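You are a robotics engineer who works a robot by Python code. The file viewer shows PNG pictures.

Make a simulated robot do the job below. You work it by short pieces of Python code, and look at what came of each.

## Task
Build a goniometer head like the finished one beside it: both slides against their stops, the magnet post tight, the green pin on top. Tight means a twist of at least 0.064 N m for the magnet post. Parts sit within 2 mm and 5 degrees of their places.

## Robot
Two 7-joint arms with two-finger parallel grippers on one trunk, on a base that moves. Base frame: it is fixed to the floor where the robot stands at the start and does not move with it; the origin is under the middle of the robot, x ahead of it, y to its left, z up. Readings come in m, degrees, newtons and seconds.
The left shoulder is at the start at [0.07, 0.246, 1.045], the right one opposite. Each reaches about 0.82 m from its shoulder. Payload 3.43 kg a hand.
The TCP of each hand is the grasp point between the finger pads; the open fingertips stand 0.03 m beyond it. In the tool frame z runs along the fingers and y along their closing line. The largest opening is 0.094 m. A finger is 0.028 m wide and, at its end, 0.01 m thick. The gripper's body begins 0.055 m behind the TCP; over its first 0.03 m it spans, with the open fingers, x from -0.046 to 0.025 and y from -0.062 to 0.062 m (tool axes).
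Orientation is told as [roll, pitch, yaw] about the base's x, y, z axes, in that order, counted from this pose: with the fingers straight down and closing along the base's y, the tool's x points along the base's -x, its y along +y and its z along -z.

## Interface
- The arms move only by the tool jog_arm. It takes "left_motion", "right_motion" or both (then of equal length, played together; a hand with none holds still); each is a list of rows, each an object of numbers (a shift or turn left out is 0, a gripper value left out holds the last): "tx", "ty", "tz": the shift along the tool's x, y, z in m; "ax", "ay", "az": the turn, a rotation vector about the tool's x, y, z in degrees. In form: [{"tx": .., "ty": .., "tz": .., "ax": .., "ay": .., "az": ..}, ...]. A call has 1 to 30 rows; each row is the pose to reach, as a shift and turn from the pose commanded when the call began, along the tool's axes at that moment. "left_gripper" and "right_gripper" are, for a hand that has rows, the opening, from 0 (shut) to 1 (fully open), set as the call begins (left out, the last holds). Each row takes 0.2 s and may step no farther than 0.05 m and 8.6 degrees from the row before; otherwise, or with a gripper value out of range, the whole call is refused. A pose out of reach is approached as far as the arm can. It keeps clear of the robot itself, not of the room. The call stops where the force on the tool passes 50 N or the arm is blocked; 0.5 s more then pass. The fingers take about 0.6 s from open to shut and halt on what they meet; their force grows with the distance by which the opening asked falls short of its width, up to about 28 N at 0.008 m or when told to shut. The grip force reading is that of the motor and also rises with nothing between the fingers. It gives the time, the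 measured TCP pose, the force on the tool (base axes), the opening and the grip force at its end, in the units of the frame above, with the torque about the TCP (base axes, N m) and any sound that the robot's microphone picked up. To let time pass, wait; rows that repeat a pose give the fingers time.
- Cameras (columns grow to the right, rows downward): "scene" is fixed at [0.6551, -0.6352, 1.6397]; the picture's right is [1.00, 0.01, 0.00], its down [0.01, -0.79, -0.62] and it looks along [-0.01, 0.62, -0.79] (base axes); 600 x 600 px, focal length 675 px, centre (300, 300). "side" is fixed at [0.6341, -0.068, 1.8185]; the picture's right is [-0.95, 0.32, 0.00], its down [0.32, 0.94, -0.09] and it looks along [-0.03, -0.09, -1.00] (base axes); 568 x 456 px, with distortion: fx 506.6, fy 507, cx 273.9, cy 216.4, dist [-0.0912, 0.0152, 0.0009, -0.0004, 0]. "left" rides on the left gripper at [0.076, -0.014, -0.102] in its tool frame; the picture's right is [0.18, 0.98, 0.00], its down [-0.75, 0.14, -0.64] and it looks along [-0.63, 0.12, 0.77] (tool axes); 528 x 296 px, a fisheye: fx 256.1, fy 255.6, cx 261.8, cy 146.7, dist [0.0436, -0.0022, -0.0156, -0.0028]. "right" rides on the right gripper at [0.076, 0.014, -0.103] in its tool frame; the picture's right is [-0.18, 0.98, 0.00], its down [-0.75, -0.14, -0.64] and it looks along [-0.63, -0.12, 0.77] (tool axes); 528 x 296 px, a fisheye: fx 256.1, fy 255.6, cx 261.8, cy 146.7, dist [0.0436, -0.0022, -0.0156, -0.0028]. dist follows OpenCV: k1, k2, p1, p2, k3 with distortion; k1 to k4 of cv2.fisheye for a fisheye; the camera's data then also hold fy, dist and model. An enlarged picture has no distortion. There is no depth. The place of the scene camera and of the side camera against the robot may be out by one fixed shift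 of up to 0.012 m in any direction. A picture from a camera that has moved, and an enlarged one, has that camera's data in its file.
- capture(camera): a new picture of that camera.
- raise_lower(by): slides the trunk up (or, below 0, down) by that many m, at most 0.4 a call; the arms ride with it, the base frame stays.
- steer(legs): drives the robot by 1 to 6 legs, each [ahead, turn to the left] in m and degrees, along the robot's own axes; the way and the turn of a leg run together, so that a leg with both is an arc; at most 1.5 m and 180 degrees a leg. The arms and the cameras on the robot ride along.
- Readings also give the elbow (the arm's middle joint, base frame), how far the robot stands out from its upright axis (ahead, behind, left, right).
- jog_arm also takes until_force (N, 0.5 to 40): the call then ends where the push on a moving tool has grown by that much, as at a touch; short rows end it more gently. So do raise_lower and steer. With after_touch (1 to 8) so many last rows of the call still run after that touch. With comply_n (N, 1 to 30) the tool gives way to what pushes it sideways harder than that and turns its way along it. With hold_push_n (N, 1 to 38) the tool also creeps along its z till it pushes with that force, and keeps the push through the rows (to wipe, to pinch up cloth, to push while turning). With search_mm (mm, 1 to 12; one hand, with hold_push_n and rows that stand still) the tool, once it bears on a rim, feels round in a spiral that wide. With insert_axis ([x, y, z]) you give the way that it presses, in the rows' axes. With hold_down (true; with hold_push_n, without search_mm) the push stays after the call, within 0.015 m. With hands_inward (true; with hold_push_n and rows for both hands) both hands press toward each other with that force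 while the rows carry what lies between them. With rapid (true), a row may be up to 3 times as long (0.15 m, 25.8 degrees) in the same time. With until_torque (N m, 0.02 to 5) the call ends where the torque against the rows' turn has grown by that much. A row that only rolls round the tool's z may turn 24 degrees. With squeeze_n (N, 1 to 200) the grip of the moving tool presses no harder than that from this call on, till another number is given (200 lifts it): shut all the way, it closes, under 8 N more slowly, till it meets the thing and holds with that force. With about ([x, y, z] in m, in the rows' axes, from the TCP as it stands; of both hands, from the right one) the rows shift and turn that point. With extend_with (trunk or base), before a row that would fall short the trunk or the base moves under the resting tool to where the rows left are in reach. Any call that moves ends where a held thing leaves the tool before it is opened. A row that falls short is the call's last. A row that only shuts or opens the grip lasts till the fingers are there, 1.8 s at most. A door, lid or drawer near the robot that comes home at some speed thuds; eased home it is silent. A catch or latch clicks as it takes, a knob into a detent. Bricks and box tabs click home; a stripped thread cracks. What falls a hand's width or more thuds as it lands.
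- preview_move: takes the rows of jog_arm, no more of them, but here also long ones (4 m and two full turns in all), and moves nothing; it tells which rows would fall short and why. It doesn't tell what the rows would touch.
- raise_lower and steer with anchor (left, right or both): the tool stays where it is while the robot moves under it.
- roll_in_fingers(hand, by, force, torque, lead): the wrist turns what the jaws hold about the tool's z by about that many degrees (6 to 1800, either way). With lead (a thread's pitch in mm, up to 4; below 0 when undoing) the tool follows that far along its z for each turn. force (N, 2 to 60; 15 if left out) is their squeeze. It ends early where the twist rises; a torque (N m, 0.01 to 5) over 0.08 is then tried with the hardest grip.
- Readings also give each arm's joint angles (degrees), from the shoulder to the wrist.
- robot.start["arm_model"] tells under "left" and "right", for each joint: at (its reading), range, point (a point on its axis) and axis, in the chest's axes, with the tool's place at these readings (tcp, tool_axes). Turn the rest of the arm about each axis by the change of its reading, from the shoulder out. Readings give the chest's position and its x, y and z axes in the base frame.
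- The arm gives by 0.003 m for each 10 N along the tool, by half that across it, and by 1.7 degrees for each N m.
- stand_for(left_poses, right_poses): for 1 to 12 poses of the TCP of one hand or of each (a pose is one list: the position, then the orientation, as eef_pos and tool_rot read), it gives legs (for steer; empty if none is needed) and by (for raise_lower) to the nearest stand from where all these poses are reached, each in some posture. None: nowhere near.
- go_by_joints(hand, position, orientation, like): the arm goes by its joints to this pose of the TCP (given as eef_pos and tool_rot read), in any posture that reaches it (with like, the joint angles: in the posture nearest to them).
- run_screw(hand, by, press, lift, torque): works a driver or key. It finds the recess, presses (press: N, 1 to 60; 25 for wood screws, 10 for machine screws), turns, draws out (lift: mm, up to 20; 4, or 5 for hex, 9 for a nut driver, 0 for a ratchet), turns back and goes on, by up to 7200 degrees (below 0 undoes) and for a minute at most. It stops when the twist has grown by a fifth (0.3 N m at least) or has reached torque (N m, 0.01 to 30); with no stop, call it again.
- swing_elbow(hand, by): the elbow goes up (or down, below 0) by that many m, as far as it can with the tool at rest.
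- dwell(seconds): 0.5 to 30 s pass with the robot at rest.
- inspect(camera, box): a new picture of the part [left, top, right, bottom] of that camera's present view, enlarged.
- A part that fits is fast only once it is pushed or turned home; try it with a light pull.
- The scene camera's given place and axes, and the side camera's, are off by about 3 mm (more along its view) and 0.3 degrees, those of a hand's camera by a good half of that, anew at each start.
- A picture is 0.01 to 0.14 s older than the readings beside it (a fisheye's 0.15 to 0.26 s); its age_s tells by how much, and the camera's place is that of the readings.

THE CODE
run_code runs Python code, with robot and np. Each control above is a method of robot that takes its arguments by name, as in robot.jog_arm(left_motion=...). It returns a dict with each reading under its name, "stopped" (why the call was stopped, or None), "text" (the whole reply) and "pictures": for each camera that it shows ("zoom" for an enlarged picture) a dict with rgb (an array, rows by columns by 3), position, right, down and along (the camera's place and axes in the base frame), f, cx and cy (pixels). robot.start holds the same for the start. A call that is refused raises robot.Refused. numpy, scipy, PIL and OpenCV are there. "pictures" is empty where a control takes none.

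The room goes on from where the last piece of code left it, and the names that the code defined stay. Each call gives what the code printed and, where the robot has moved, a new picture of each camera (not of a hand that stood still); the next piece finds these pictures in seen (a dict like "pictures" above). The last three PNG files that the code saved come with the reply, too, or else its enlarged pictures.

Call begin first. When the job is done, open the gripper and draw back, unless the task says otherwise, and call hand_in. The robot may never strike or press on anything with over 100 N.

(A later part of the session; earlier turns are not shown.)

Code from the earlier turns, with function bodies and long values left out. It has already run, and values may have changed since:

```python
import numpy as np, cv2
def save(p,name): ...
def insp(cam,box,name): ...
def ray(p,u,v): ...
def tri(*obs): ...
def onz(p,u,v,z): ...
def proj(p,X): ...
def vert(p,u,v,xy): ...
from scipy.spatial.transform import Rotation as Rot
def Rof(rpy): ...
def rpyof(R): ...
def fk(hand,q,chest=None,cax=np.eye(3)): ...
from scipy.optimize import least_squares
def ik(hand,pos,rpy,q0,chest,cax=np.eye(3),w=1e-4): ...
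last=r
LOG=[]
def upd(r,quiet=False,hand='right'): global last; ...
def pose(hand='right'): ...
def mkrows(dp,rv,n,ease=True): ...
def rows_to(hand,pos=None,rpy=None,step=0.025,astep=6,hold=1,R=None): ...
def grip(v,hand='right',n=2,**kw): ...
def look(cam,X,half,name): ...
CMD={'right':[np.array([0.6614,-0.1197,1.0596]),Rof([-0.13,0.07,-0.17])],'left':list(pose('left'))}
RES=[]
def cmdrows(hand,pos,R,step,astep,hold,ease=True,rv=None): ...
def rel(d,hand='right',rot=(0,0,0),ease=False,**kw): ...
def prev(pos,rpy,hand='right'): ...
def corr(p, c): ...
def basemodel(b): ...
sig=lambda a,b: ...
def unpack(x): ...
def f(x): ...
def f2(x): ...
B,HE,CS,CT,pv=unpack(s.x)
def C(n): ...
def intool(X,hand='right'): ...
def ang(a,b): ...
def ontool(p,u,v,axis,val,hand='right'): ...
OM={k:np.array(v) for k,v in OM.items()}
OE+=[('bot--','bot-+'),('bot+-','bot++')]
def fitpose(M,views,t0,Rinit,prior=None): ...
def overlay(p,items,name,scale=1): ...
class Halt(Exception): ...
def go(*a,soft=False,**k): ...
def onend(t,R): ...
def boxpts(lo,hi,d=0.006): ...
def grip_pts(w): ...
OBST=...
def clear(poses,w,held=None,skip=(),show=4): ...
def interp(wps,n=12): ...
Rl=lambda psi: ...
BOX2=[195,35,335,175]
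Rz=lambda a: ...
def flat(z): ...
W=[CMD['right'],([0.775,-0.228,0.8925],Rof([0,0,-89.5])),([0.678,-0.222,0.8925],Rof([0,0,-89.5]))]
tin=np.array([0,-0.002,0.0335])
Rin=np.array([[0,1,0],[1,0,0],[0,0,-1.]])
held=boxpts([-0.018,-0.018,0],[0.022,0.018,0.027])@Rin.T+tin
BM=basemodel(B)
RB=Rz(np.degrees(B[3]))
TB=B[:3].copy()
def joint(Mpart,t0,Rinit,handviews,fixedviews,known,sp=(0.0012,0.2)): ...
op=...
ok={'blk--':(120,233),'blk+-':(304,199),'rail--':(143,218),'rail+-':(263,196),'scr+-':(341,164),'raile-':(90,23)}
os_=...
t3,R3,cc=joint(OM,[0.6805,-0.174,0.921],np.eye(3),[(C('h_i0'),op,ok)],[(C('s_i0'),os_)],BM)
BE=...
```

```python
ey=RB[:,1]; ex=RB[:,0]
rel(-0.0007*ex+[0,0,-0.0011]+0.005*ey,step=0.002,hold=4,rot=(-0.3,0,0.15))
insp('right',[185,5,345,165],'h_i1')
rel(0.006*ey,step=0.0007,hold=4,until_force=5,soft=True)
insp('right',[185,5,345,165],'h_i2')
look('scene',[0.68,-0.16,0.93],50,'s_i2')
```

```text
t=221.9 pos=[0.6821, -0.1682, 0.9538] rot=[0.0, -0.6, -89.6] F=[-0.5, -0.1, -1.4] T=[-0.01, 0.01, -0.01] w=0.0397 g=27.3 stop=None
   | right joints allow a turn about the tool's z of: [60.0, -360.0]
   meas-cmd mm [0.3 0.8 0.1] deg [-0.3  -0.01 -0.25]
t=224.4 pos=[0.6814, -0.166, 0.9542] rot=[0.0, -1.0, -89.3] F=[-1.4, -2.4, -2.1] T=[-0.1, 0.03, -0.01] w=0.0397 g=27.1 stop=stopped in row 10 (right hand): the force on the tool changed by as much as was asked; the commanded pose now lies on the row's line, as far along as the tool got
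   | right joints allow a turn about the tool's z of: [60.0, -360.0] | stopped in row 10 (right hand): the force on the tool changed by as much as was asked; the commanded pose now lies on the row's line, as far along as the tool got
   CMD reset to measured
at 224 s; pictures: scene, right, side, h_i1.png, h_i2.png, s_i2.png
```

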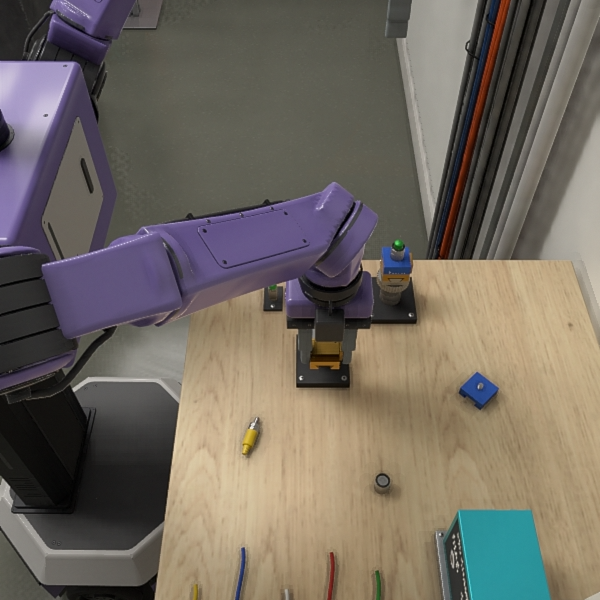

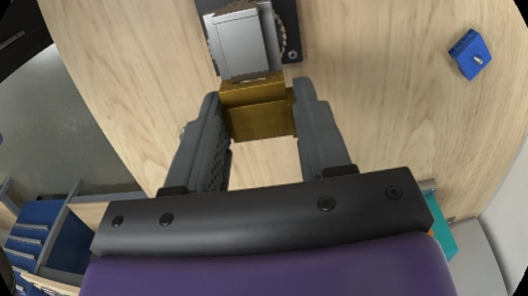

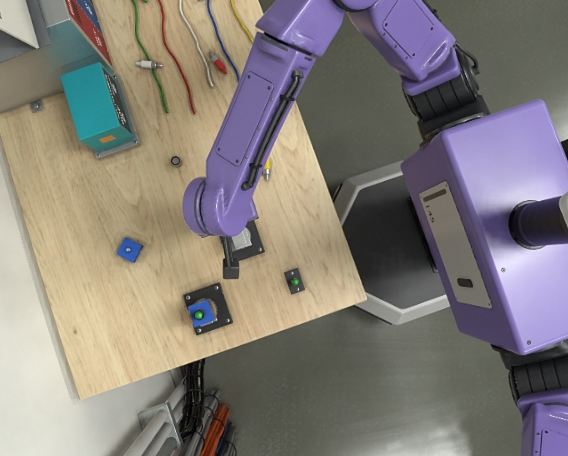

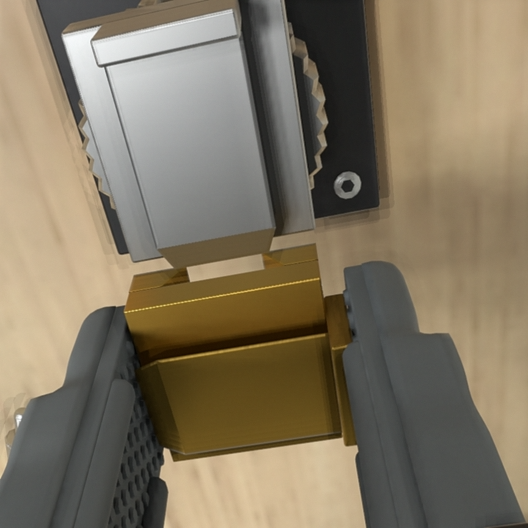

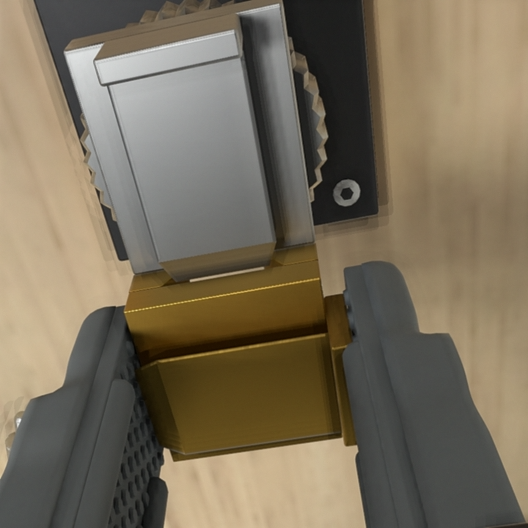

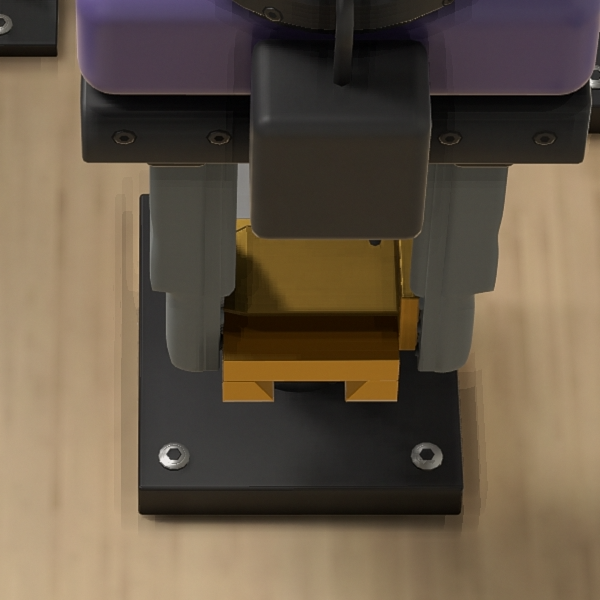

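```python
def _go(pos=None,rpy=None,hand='right',grip=None,step=0.025,astep=6,hold=1,quiet=False,R=None,ease=True,**kw):
    p,Rc=CMD[hand]
    pos=p.copy() if pos is None else np.array(pos,float)
    R=R if R is not None else (Rc if rpy is None else Rof(rpy))
    a={hand+'_motion':cmdrows(hand,pos,R,step,astep,hold,ease)}
    if grip is not None: a[hand+'_gripper']=grip
    r=upd(robot.jog_arm(**a,**kw),quiet,hand)
    pm,Rm=pose(hand)
    if r['stopped'] is None and not any(k in kw for k in ('comply_n','hold_push_n')):
        CMD[hand]=[pos,R]
        e=(pm-pos)*1000; er=Rot.from_matrix(Rm@R.T).as_rotvec(degrees=True); RES.append((hand,e,er))
        if not quiet or np.linalg.norm(e)>5: print('   meas-cmd mm',e.round(1),'deg',er.round(2))
    elif r['stopped'] and "on the row's line" in r['stopped'] and np.linalg.norm(pos-p)>1e-5:
        d=pos-p; s=np.clip((pm-p)@d/(d@d),0,1)
        CMD[hand]=[p+s*d,Rc@Rot.from_rotvec(s*Rot.from_matrix(Rc.T@R).as_rotvec()).as_matrix()]; print('   CMD on line',CMD[hand][0])
    else:
        CMD[hand]=[pm,Rm]; print('   CMD reset to measured')
    return r
_upd=upd
def upd(r,quiet=False,hand='right'):
    global last
    last=r; LOG.append({k:v for k,v in r.items() if k!='pictures'})
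    if not quiet:
        h=hand
        print(f"t={r['clock']} pos={r[h+'_eef_pos']} rot={r[h+'_tool_rot']} F={r[h+'_wrist_force']} T={r[h+'_torque']} w={r[h+'_width']} g={r[h+'_grasp_force']}")
    known=('clock','left_','right_','trunk travel','robot x','stands out','chest ','right joints allow','left joints allow')
    ex=[l for l in r['text'].split('\n') if not l.startswith(known)]
    if ex: print('   |',' | '.join(ex))
    return r
CMD['right'][0]=np.array([0.6825,-0.174,0.9548])-0.0007*ex+[0,0,-0.0011]+0.0078*ey
ok1={'blk--':(134,262),'blk+-':(313,229),'rail--':(159,248),'rail+-':(274,228),'scr+-':(347,185),'raile-':(106,67),'raile+':(240,40),'blk-+':(62,36),'stop-+':(92,42),'stop++':(233,12)}
joint(OM,[0.6805,-0.169,0.921],np.eye(3),[(C('h_i1'),op,ok1)],[],BM)
os2={'top--':(223,361),'top+-':(399,361),'mid--':(223,381),'mid+-':(398,381),'bot--':(223,401),'bot+-':(397,401),'gb--':(273,401),'gb+-':(346,401)}
ok2={'blk--':(135,273),'blk+-':(314,243),'rail--':(160,262),'rail+-':(275,242),'scr+-':(346,193),'raile-':(109,84),'raile+':(243,56),'blk-+':(65,51),'stop-+':(95,60),'stop++':(236,29)}
joint(OM,[0.6805,-0.167,0.921],np.eye(3),[(C('h_i2'),op,ok2)],[(C('s_i2'),os2)],BM)
rel(-0.002*ey,step=0.002,hold=3)
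rel([0,0,0.0008],hold=4,rot=(0.6,0,0))
insp('right',[215,35,305,125],'h_i3');look('scene',[0.68,-0.16,0.93],50,'s_i3')
```

```text
rms 1.16 max 3.5 sd mm [0.18 0.24 0.48] [0.41 0.42 0.28] camcorr [ 1.   0.5 -1.4] [-0.15 -0.2   0.  ]
  in base-block frame mm [ -0.29 -37.64   1.58] rot [ 0.39  0.35 -0.59]
  rms 1.02 max 2.7 sd mm [0.06 0.12 0.13] [0.36 0.25 0.13] camcorr [ 0.6 -0.6 -0.8] [-0.03 -0.05 -0.03]
  in base-block frame mm [  0.02 -35.91   0.05] rot [-0.22 -0.18 -0.09]
t=225.2 pos=[0.6819, -0.1664, 0.9538] rot=[0.2, -0.8, -89.3] F=[0.2, 0.0, -0.6] T=[-0.01, 0.01, -0.01] w=0.0397 g=26.9
   meas-cmd mm [0.1 1.8 0.1] deg [-0.5  -0.21  0.05]
t=226.3 pos=[0.6811, -0.1658, 0.9547] rot=[0.1, -0.4, -89.4] F=[-0.6, -0.5, -2.1] T=[-0.02, 0.02, 0.02] w=0.0397 g=27.2
   meas-cmd mm [-0.7  2.4  0.2] deg [-0.7  -0.1  -0.05]
at 226 s; pictures: scene, side, h_i3.png, s_i3.png
```

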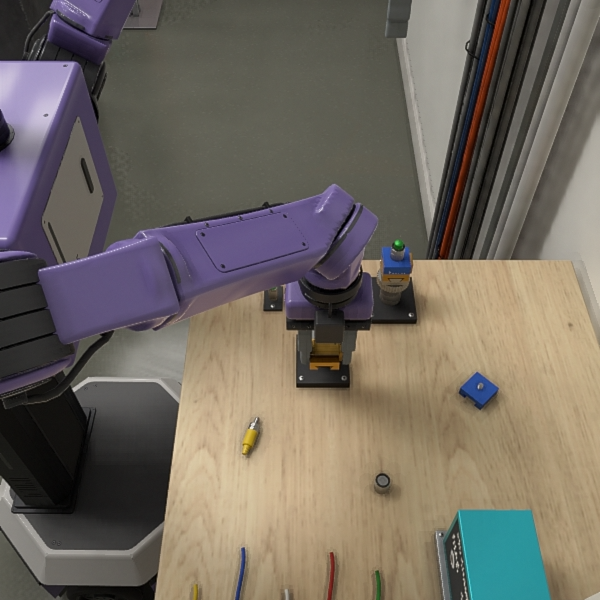

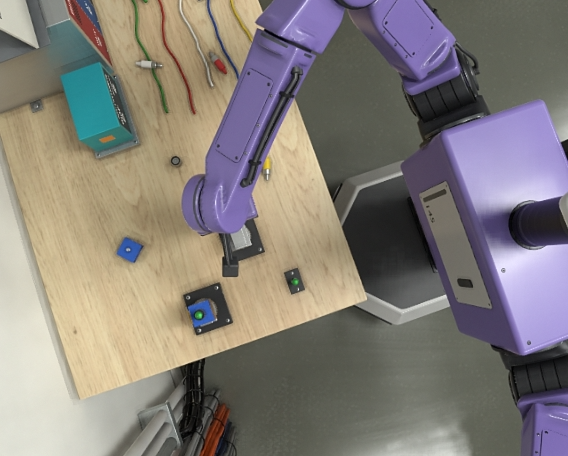

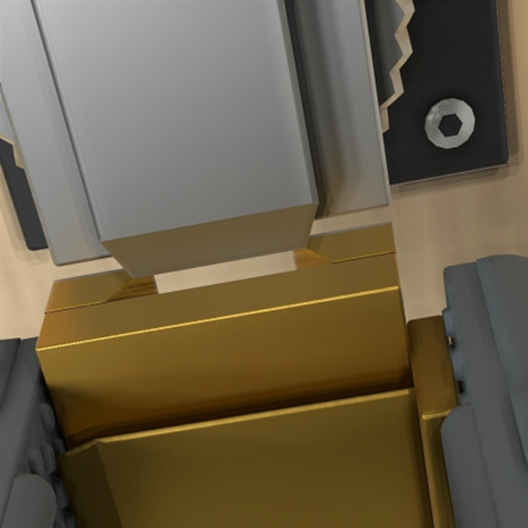

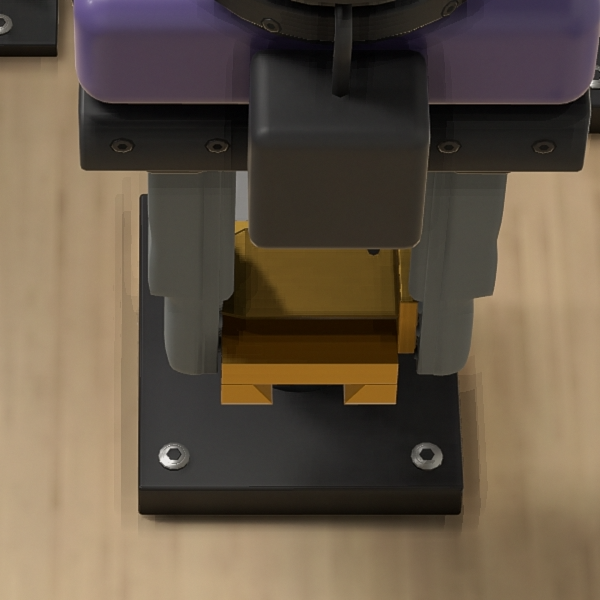

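```python
rel(0.0002*ex+[0,0,0.0003],hold=2,rot=(0.2,0,0))
rel(0.007*ey,step=0.0007,hold=4,until_force=5,soft=True)
upd(robot.dwell(seconds=1))
insp('right',[215,35,305,125],'h_i4');look('scene',[0.68,-0.16,0.93],50,'s_i4')
```

```text
t=227.0 pos=[0.682, -0.1651, 0.9556] rot=[0.1, -0.4, -89.4] F=[-0.3, 0.4, -0.6] T=[0.03, 0.03, 0.04] w=0.0397 g=27.2
   meas-cmd mm [0.  3.1 0.8] deg [-0.9  -0.1  -0.05]
t=230.0 pos=[0.6816, -0.1583, 0.9555] rot=[0.0, -0.4, -89.4] F=[-2.1, 0.6, -2.7] T=[-0.03, 0.03, 0.02] w=0.0397 g=27.6
   meas-cmd mm [-0.3  2.9  0.7] deg [-0.9  -0.   -0.05]
t=231.0 pos=[0.6816, -0.1583, 0.9555] rot=[0.0, -0.4, -89.4] F=[-1.4, -0.1, -2.4] T=[-0.05, 0.05, -0.02] w=0.0397 g=27.9
at 231 s; pictures: scene, right, side, h_i4.png, s_i4.png
```

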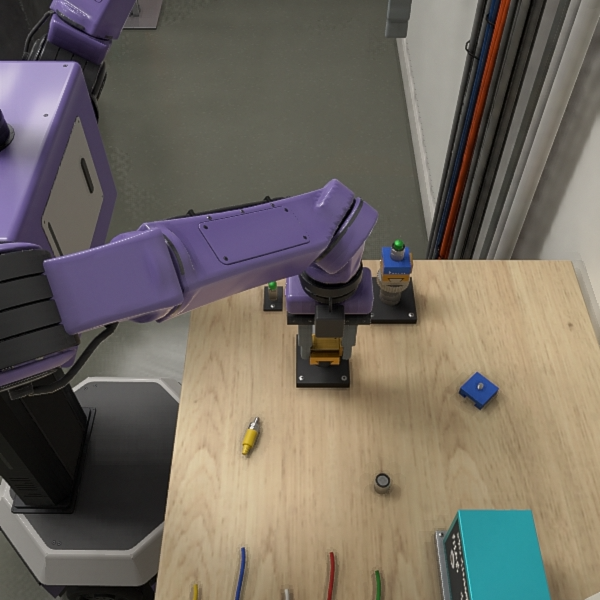

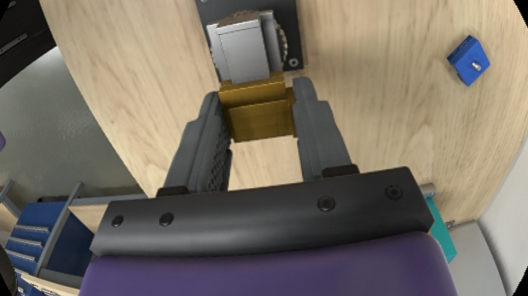

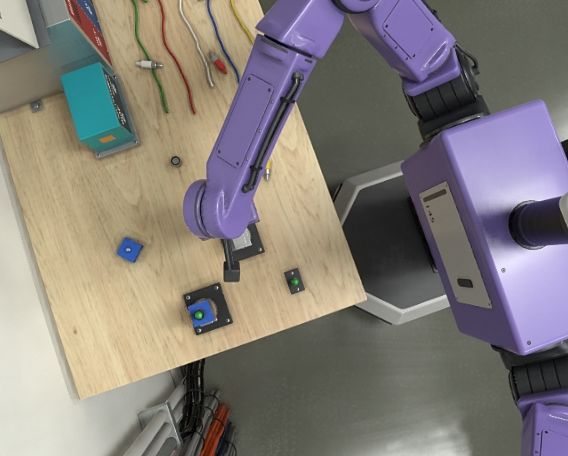

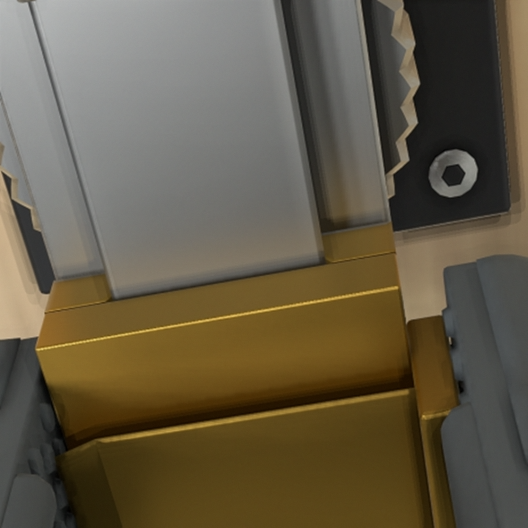

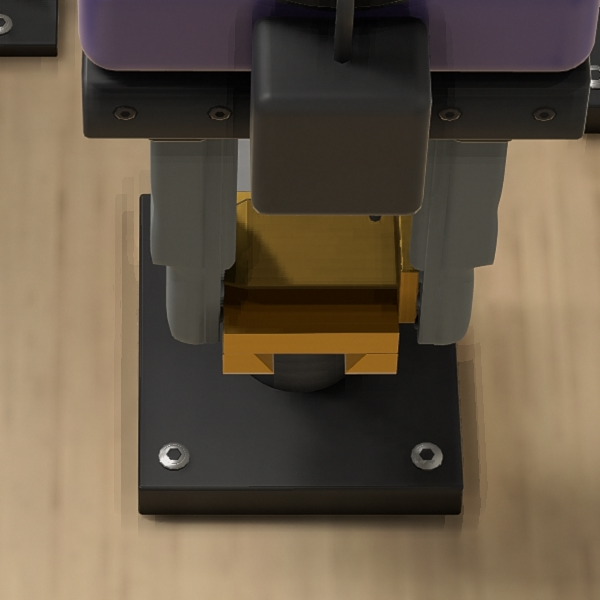

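```python
CMD['right'][0]=CMD['right'][0]+0.0027*ey
rel(-0.0002*ex+[0,0,-0.0004],hold=3)
for i in range(3):
    r=rel(0.008*ey,step=0.001,hold=5,until_force=7,soft=True)
    if r['stopped']: break
    F=np.array(r['right_wrist_force'])
    rel(np.clip(F[0]*0.0001,-0.0004,0.0004)*ex+[0,0,np.clip((F[2]+1.0)*0.0002,-0.0005,0.0005)],hold=1,quiet=True)
insp('right',[205,25,325,145],'h_i5');look('scene',[0.68,-0.14,0.93],50,'s_i5')
```

```text
t=231.9 pos=[0.6816, -0.1583, 0.9555] rot=[0.0, -0.4, -89.4] F=[-0.8, 0.8, -3.1] T=[0.0, -0.01, 0.0] w=0.0397 g=27.0
   meas-cmd mm [-0.1  0.2  1.1] deg [-0.9  -0.   -0.05]
t=234.7 pos=[0.6814, -0.1514, 0.9535] rot=[0.0, -0.3, -89.4] F=[1.1, 0.4, -1.4] T=[0.03, 0.02, -0.01] w=0.0397 g=27.0
   meas-cmd mm [-0.2 -0.9 -0.9] deg [-0.8  -0.   -0.05]
t=238.5 pos=[0.6823, -0.1432, 0.9551] rot=[0.1, -0.5, -89.4] F=[1.0, 0.2, -1.7] T=[0.01, -0.03, 0.01] w=0.0397 g=27.5
   meas-cmd mm [ 0.7 -0.7  0.8] deg [-1.   -0.1  -0.05]
t=241.8 pos=[0.6819, -0.137, 0.9538] rot=[0.0, -0.4, -89.4] F=[2.4, -0.6, -1.8] T=[-0.01, 0.0, 0.0] w=0.0397 g=27.3
   meas-cmd mm [ 0.2 -2.5 -0.4] deg [-0.9  -0.   -0.05]
at 242 s; pictures: scene, right, side, h_i5.png, s_i5.png
```

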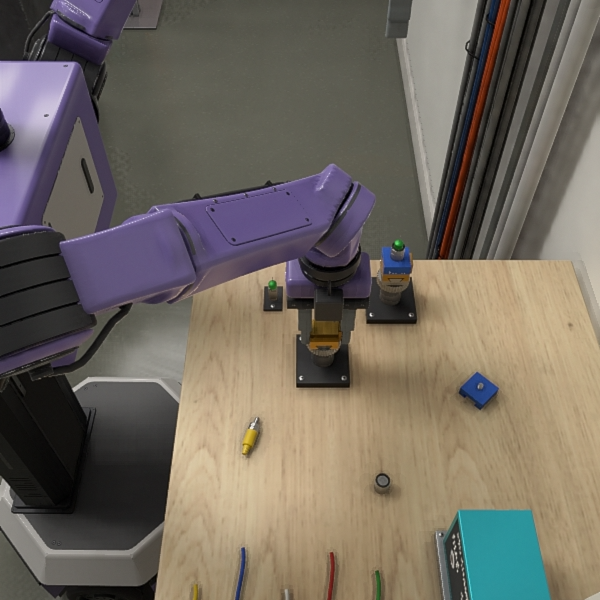

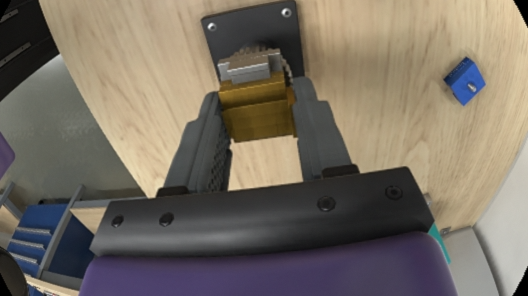

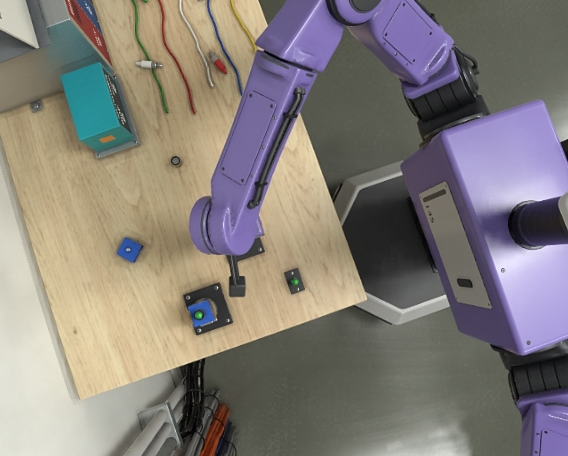

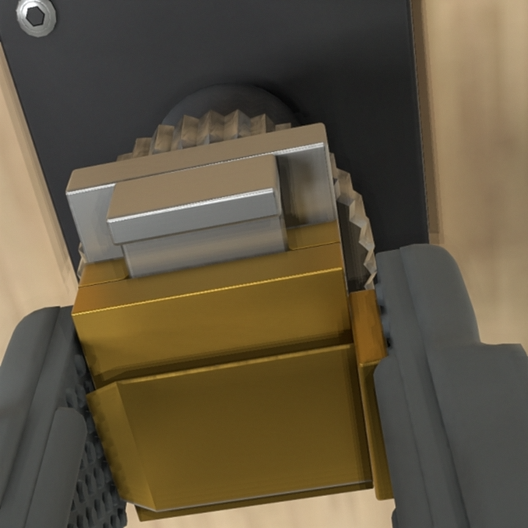

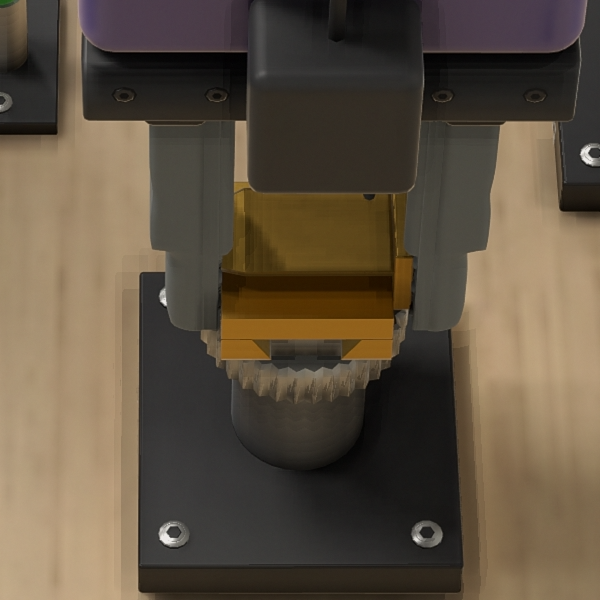

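```python
r=rel(0.009*ey,step=0.0005,hold=5,until_force=7,soft=True)
upd(robot.dwell(seconds=1))
insp('right',[205,25,325,145],'h_i6');look('scene',[0.68,-0.14,0.93],50,'s_i6')
```

```text
t=247.4 pos=[0.6821, -0.1301, 0.9531] rot=[-0.1, -0.7, -89.3] F=[-1.2, -2.5, -2.3] T=[-0.05, 0.02, 0.0] w=0.0397 g=27.5
   | stopped in row 23 (right hand): the force on the tool changed by as much as was asked; the commanded pose now lies on the row's line, as far along as the tool got
   CMD on line [ 0.6819 -0.1301  0.954 ]
t=248.4 pos=[0.6821, -0.1301, 0.9531] rot=[-0.1, -0.7, -89.3] F=[-1.0, -2.6, -2.9] T=[-0.09, -0.02, -0.01] w=0.0397 g=27.4
at 248 s; pictures: scene, right, side, h_i6.png, s_i6.png
```

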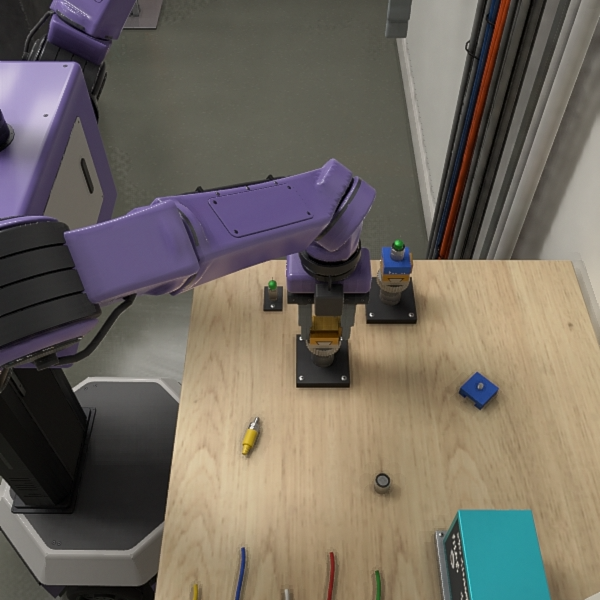

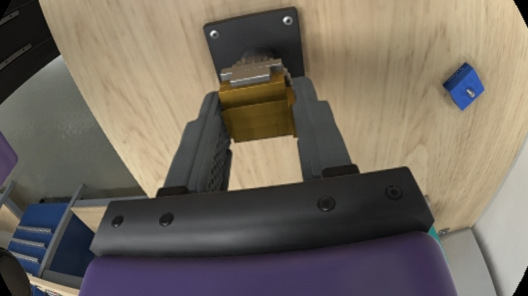

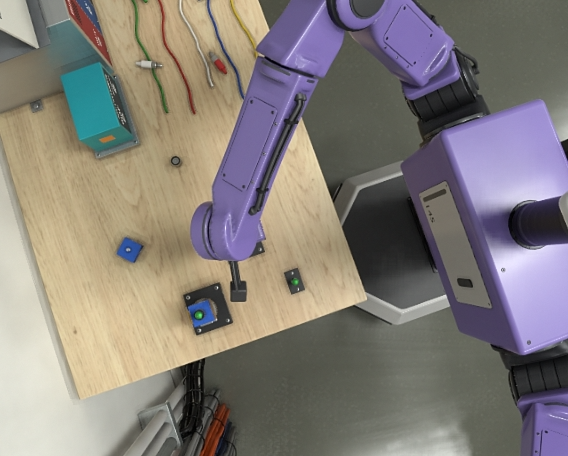

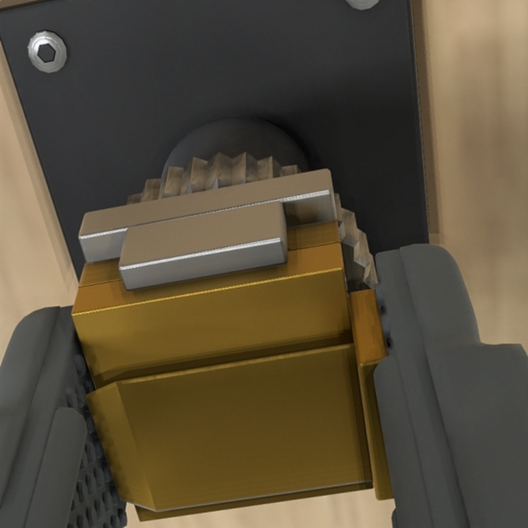

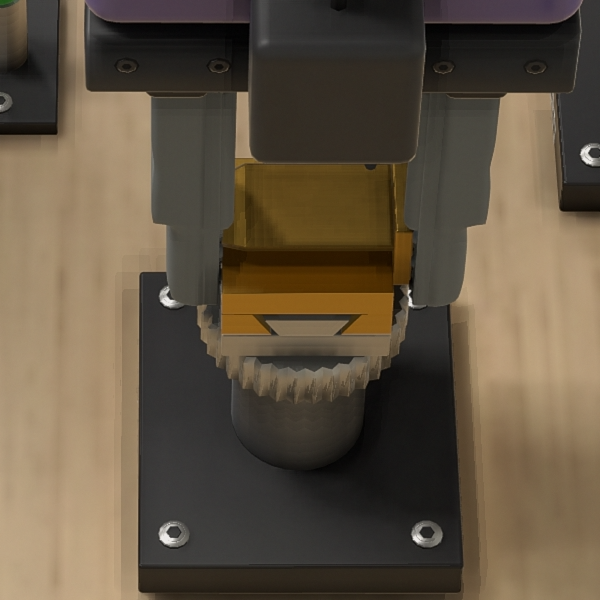

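```python
rel([0,0,-0.0003],hold=2)
for i in range(3): rel(0.0006*ey,step=0.0003,hold=4)
for i in range(7): rel(-0.0006*ey,step=0.0003,hold=4)
insp('right',[205,25,325,145],'h_i7');look('scene',[0.68,-0.14,0.93],50,'s_i7')
```

```text
t=249.0 pos=[0.6821, -0.1301, 0.9531] rot=[-0.1, -0.7, -89.3] F=[0.4, -3.2, -2.9] T=[-0.05, -0.01, 0.0] w=0.0397 g=27.4
   meas-cmd mm [ 0.2  0.  -0.6] deg [-1.2   0.09  0.05]
t=250.3 pos=[0.6821, -0.1301, 0.9531] rot=[-0.1, -0.7, -89.3] F=[-0.1, -3.1, -1.8] T=[-0.09, 0.0, -0.02] w=0.0397 g=27.2
   meas-cmd mm [ 0.2 -0.6 -0.6] deg [-1.2   0.09  0.05]
t=251.6 pos=[0.6822, -0.13, 0.9531] rot=[-0.2, -0.9, -89.4] F=[0.1, -5.0, -1.8] T=[-0.06, -0.01, 0.02] w=0.0397 g=27.4
   meas-cmd mm [ 0.3 -1.1 -0.6] deg [-1.4   0.19 -0.05]
t=252.9 pos=[0.6822, -0.13, 0.9531] rot=[-0.2, -0.9, -89.4] F=[-0.8, -8.1, 2.0] T=[-0.1, 0.03, -0.01] w=0.0397 g=27.6
   meas-cmd mm [ 0.3 -1.7 -0.6] deg [-1.4   0.19 -0.05]
t=254.2 pos=[0.6822, -0.13, 0.953] rot=[-0.2, -0.9, -89.4] F=[0.5, -7.9, 1.3] T=[-0.14, 0.03, 0.02] w=0.0397 g=27.3
   meas-cmd mm [ 0.3 -1.1 -0.7] deg [-1.4   0.19 -0.05]
t=255.5 pos=[0.6822, -0.1301, 0.953] rot=[-0.2, -0.9, -89.4] F=[0.0, -5.6, 1.1] T=[-0.08, 0.06, 0.02] w=0.0397 g=26.9
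   meas-cmd mm [ 0.3 -0.6 -0.7] deg [-1.4   0.19 -0.05]
t=256.8 pos=[0.682, -0.1301, 0.9531] rot=[0.0, -0.6, -89.3] F=[1.5, -2.2, -2.8] T=[-0.04, -0.04, -0.01] w=0.0397 g=27.1
   meas-cmd mm [ 0.1  0.  -0.6] deg [-1.1  -0.01  0.05]
t=258.1 pos=[0.6821, -0.1301, 0.953] rot=[-0.1, -0.6, -89.3] F=[0.5, -2.9, 0.7] T=[0.02, 0.04, 0.01] w=0.0397 g=27.4
   meas-cmd mm [ 0.2  0.6 -0.7] deg [-1.1   0.09  0.05]
t=259.4 pos=[0.6821, -0.1301, 0.953] rot=[-0.1, -0.5, -89.3] F=[-0.4, -0.4, 0.0] T=[0.03, 0.06, -0.01] w=0.0397 g=27.1
   meas-cmd mm [ 0.2  1.2 -0.7] deg [-1.    0.09  0.05]
t=260.7 pos=[0.6818, -0.1303, 0.9534] rot=[-0.1, -0.5, -89.4] F=[0.7, 0.7, 1.1] T=[0.05, 0.01, -0.02] w=0.0397 g=27.2
   meas-cmd mm [-0.1  1.6 -0.3] deg [-1.    0.1  -0.05]
t=262.0 pos=[0.6815, -0.1314, 0.9539] rot=[-0.1, -0.6, -89.4] F=[-0.7, -0.6, -2.6] T=[0.03, 0.03, 0.02] w=0.0397 g=27.5
   meas-cmd mm [-0.4  1.1  0.2] deg [-1.1   0.09 -0.05]
at 262 s; pictures: scene, side, h_i7.png, s_i7.png
```

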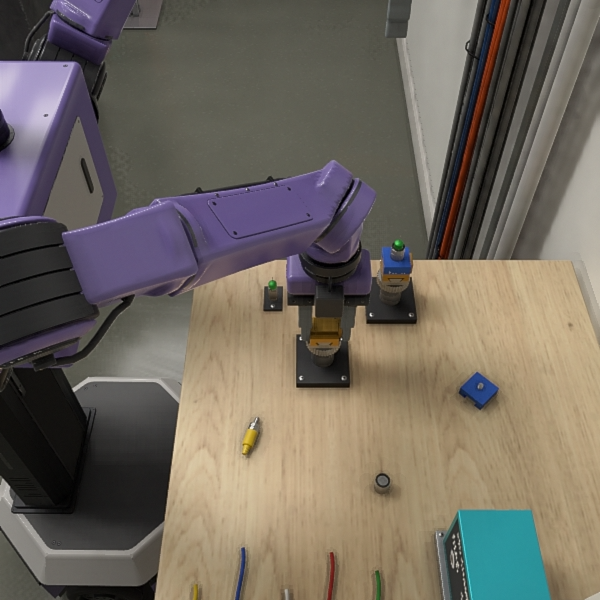

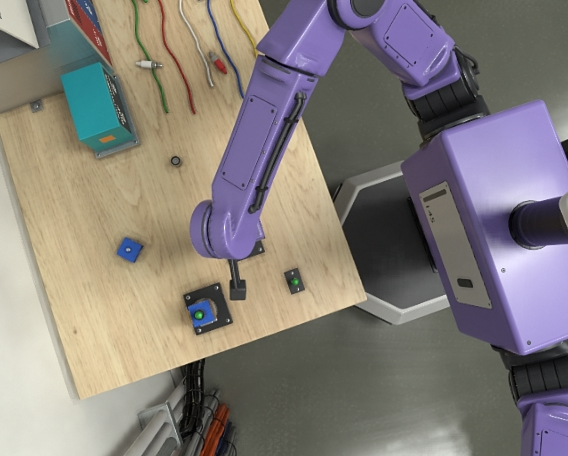

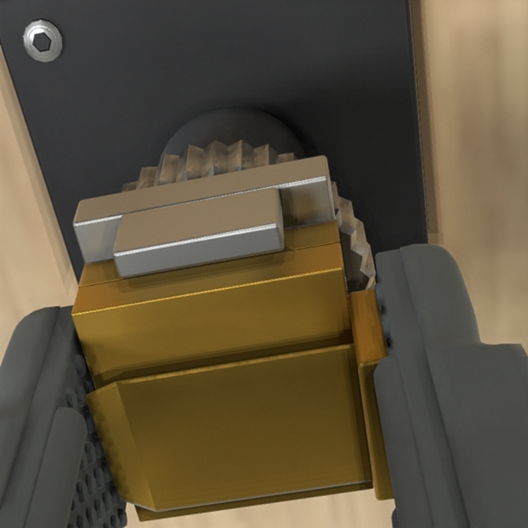

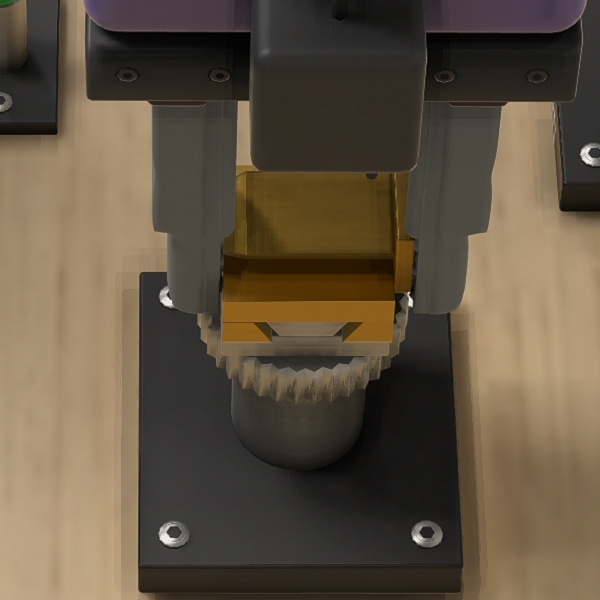

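```python
rel(0.0024*ey,step=0.0004,hold=4)
rel(0.0004*ey,step=0.0004,hold=4)
grip(0.42,n=2); grip(0.47,n=2); grip(0.58,n=2)
insp('right',[205,25,325,145],'h_i8')
rel([0,0,0.045],step=0.005)
go([0.76,-0.19,1.03],[0,0,-70])
look('scene',[0.68,-0.131,0.93],40,'s_i9');look('side',[0.68,-0.131,0.93],40,'t_i9')
```

```text
t=264.1 pos=[0.6817, -0.1291, 0.9535] rot=[0.0, -0.6, -89.4] F=[1.5, -2.3, 0.9] T=[0.02, 0.05, 0.02] w=0.0397 g=27.4
   meas-cmd mm [-0.2  1.  -0.2] deg [-1.1  -0.01 -0.05]
t=265.2 pos=[0.6818, -0.1291, 0.9535] rot=[-0.1, -0.8, -89.5] F=[0.8, -3.3, 0.8] T=[-0.02, 0.04, 0.01] w=0.0397 g=27.5
   meas-cmd mm [-0.1  0.6 -0.2] deg [-1.3   0.09 -0.15]
t=266.4 pos=[0.6822, -0.1293, 0.9543] rot=[-0.2, -0.7, -89.5] F=[-0.2, -1.0, 0.4] T=[0.01, 0.02, -0.02] w=0.0397 g=27.7
t=267.2 pos=[0.6824, -0.1293, 0.9541] rot=[-0.2, -0.7, -89.5] F=[0.7, 0.1, 0.2] T=[-0.06, -0.03, 0.0] w=0.0445 g=0.1
t=268.0 pos=[0.6825, -0.1293, 0.954] rot=[-0.2, -0.7, -89.5] F=[1.3, -0.3, -0.4] T=[0.01, -0.02, 0.0] w=0.0546 g=0.0
t=270.2 pos=[0.6818, -0.1274, 0.9998] rot=[-0.1, -0.7, -89.5] F=[-0.1, 0.0, 0.1] T=[0.0, 0.02, 0.01] w=0.0546 g=0.0
   meas-cmd mm [-0.1  2.3  1.1] deg [-1.2   0.09 -0.15]
t=271.8 pos=[0.7579, -0.1873, 1.0319] rot=[-0.5, -0.9, -70.2] F=[0.0, 0.2, -0.3] T=[-0.03, 0.0, -0.02] w=0.0546 g=0.1
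   meas-cmd mm [-2.1  2.7  1.9] deg [-1.02  0.16 -0.2 ]
at 272 s; pictures: scene, right, side, h_i8.png, s_i9.png, t_i9.png
```

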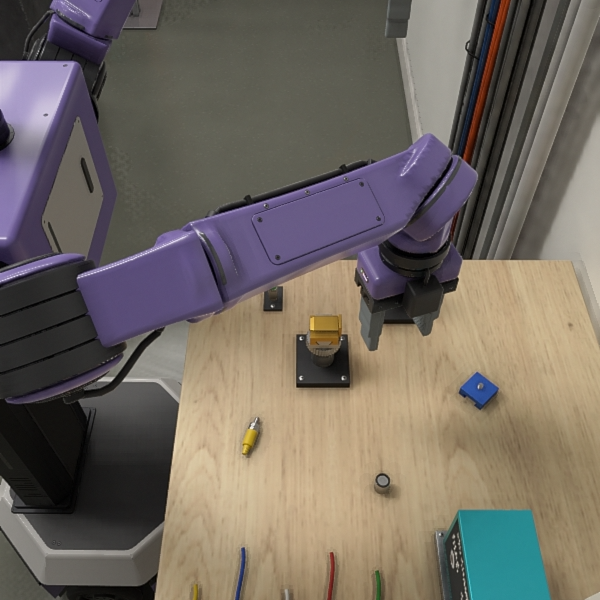

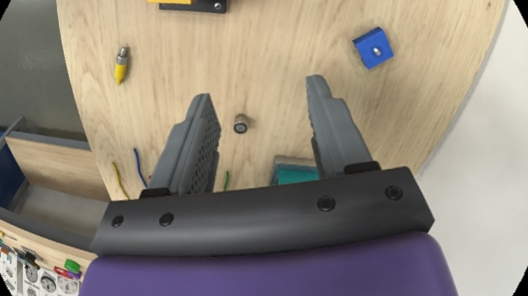

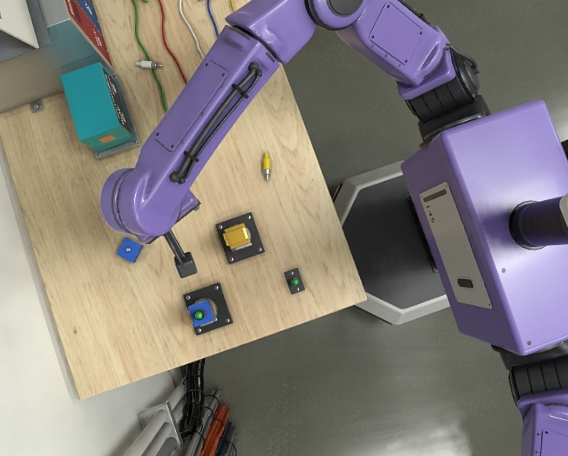

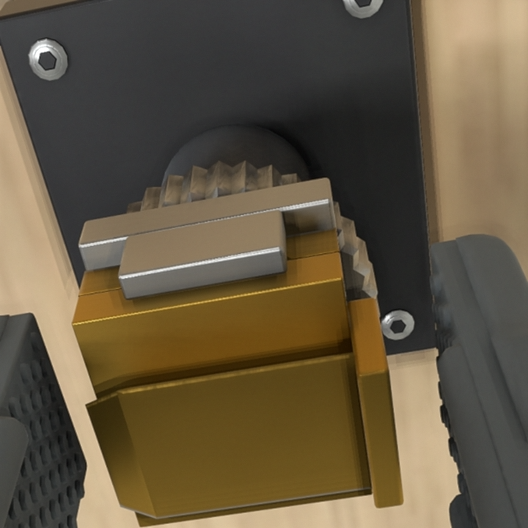

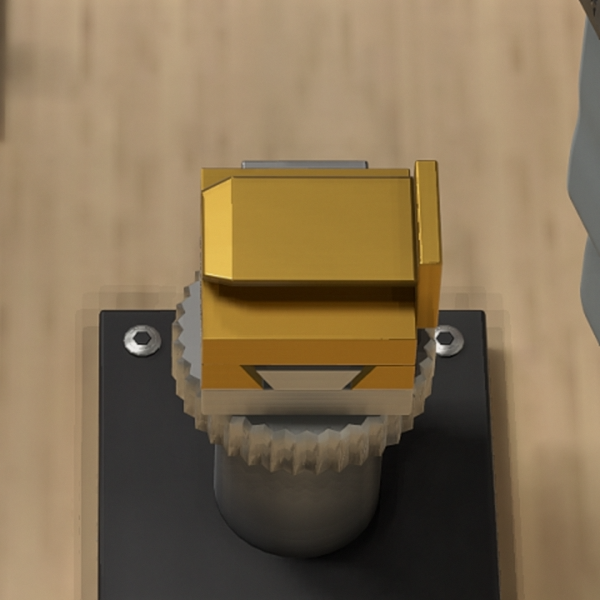

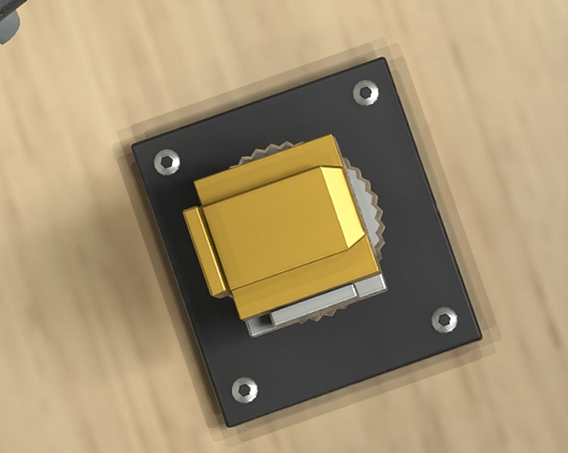

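```python
def resync(n=3,hand='right'):
    rs=[r for r in RES if r[0]==hand][-n:]
    e=np.mean([r[1] for r in rs],0)/1000; er=np.mean([r[2] for r in rs],0)
    CMD[hand]=[CMD[hand][0]+e,Rot.from_rotvec(er,degrees=True).as_matrix()@CMD[hand][1]]; print('resync',e*1000,er)
    for r in rs: RES.remove(r) if False else None
    RES.clear()
resync(3)
OBST['basetop']=([0.655,-0.156,0.85],[0.706,-0.106,0.948])
go([0.83,-0.19,1.01],[0,0,0]); 
prev([0.8868,-0.1768,0.93],[0,0,45])
go([0.8868,-0.1768,0.93],[0,0,45],step=0.012,grip=0.53)
print(last['right_joint angles'],last['right_elbow'],last['chest position'])
bw=0.0179
BLM={}
for a,sx in (('-',-1),('+',1)):
    for b,sy in (('-',-1),('+',1)):
        BLM['top'+a+b]=(sx*bw,sy*bw,0.014); BLM['mid'+a+b]=(sx*bw,sy*bw,0.0075); BLM['bot'+a+b]=(sx*bw,sy*bw,0)
        BLM['gb'+a+b]=(sx*bw,sy*0.0075,0); BLM['gt'+a+b]=(sx*bw,sy*0.0115,0.0075)
BLM['stud']=(0,0,0.023);BLM['stud0']=(0,0,0.014)
BLM={k:np.array(v) for k,v in BLM.items()}
BLE=[('top--','top+-'),('top+-','top++'),('top++','top-+'),('top-+','top--'),('bot--','bot+-'),('bot-+','bot++'),('stud','stud0')]
for a in '-+':
    BLE+=[('gt'+a+'-','gt'+a+'+')]
    for b in '-+': BLE+=[('top'+a+b,'bot'+a+b),('bot'+a+b,'gb'+a+b),('gb'+a+b,'gt'+a+b)]
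tb=np.array([0.8868,-0.1768,0.85]);Rbl=Rz(225)
c=look('right',tb+[0,0,0.01],55,'h_b0');overlay(C(c),[(BLM,BLE,tb,Rbl,(255,0,0))],'c')
```

```text
resync [-0.7555  1.8679  0.92  ] [-1.1728  0.1169 -0.1681]
t=274.8 pos=[0.8297, -0.1877, 1.0116] rot=[0.2, 0.1, 0.1] F=[-0.3, -0.2, 0.1] T=[0.0, 0.04, -0.04] w=0.0546 g=0.0
   meas-cmd mm [-0.3  2.3  1.6] deg [0.2 0.1 0.1]
every row is in reach
t=277.2 pos=[0.8867, -0.1771, 0.9317] rot=[0.2, 0.1, 45.4] F=[0.2, -0.4, -0.8] T=[0.0, -0.01, 0.01] w=0.0497 g=0.1
   meas-cmd mm [-0.1 -0.3  1.7] deg [0.07 0.21 0.4 ]
[105.4, 16.0, 69.7, 44.3, -32.9, -109.3, 15.8] [0.5767, -0.2956, 1.1097] [0.2251, -0.0006, 1.0453]
at 277 s; pictures: scene, right, side, h_b0.png, c.png
```

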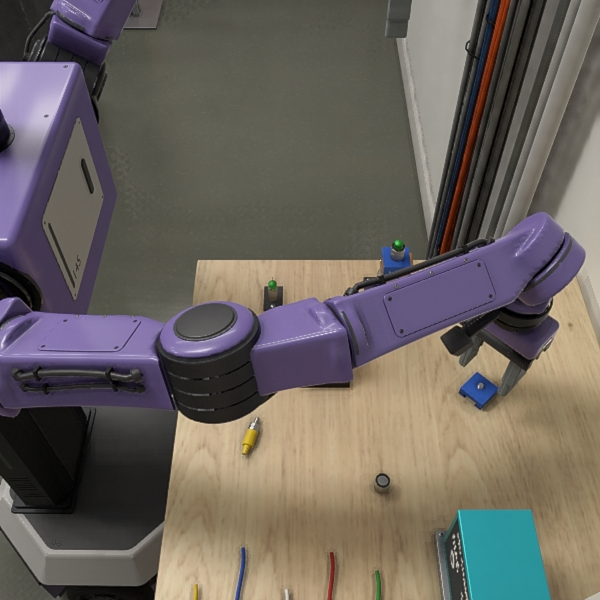

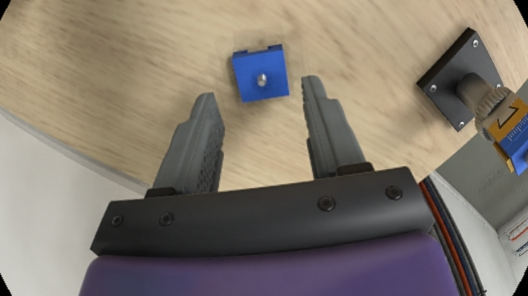

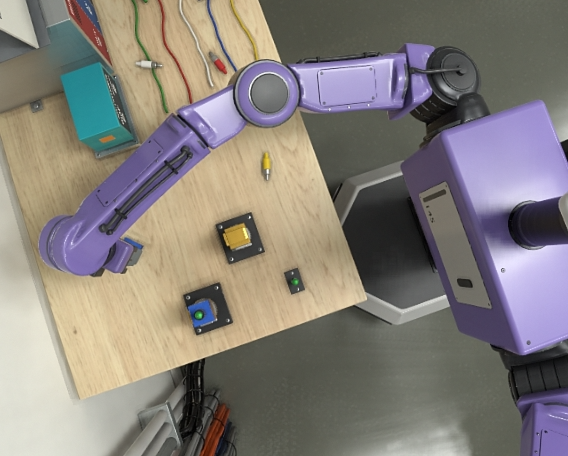

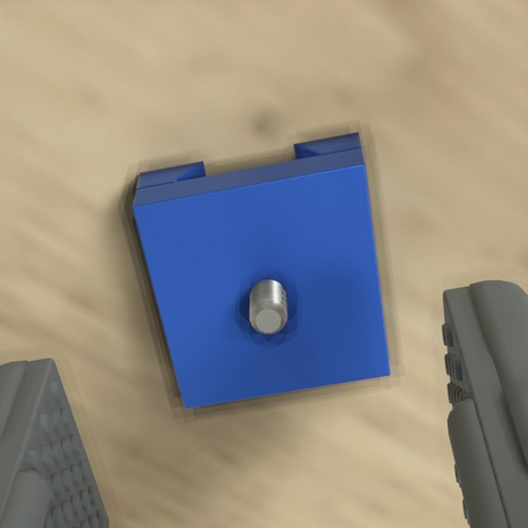

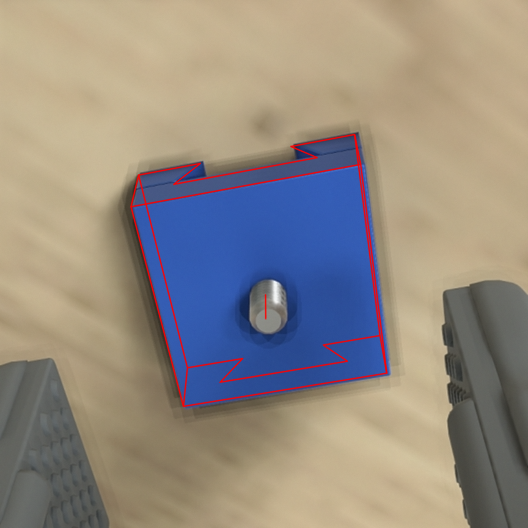

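```python
go([0.8865,-0.1767,0.8822],[0,0,44.7],step=0.003,until_force=3)
insp('right',BOX2,'g0')
grip(0.43,n=2); grip(0.37,n=2); grip(0.0,n=4)
insp('right',BOX2,'g1')
rel([0,0,0.004],step=0.002)
upd(robot.dwell(seconds=6))
insp('right',BOX2,'g2')
```

```text
t=280.8 pos=[0.8866, -0.1741, 0.883] rot=[-0.2, -0.4, 44.7] F=[0.7, 0.1, 0.7] T=[0.01, 0.01, 0.03] w=0.0497 g=0.0
   meas-cmd mm [0.1 2.6 0.8] deg [ 0.14 -0.42 -0.  ]
t=281.6 pos=[0.8868, -0.174, 0.8827] rot=[-0.2, -0.4, 44.7] F=[-0.1, 0.3, -0.1] T=[0.01, -0.05, 0.0] w=0.0407 g=0.0
t=282.5 pos=[0.8867, -0.1767, 0.8822] rot=[-0.2, -0.4, 44.7] F=[-0.6, 0.2, -0.5] T=[0.02, 0.0, 0.0] w=0.0358 g=3.6
t=283.7 pos=[0.8871, -0.1752, 0.8838] rot=[-0.2, -0.4, 44.7] F=[-0.3, 0.9, -0.4] T=[0.0, -0.03, -0.02] w=0.0355 g=27.2
t=284.5 pos=[0.8867, -0.1752, 0.8872] rot=[-0.2, -0.4, 44.7] F=[0.6, 0.0, -1.7] T=[-0.01, 0.05, -0.02] w=0.0355 g=26.4
   meas-cmd mm [0.2 1.5 1. ] deg [ 0.14 -0.42 -0.  ]
t=290.5 pos=[0.8868, -0.1752, 0.8873] rot=[-0.2, -0.4, 44.7] F=[-0.4, -0.5, 0.0] T=[-0.01, 0.02, -0.04] w=0.0355 g=26.1
at 291 s; pictures: scene, right, side, g0.png, g1.png, g2.png
```

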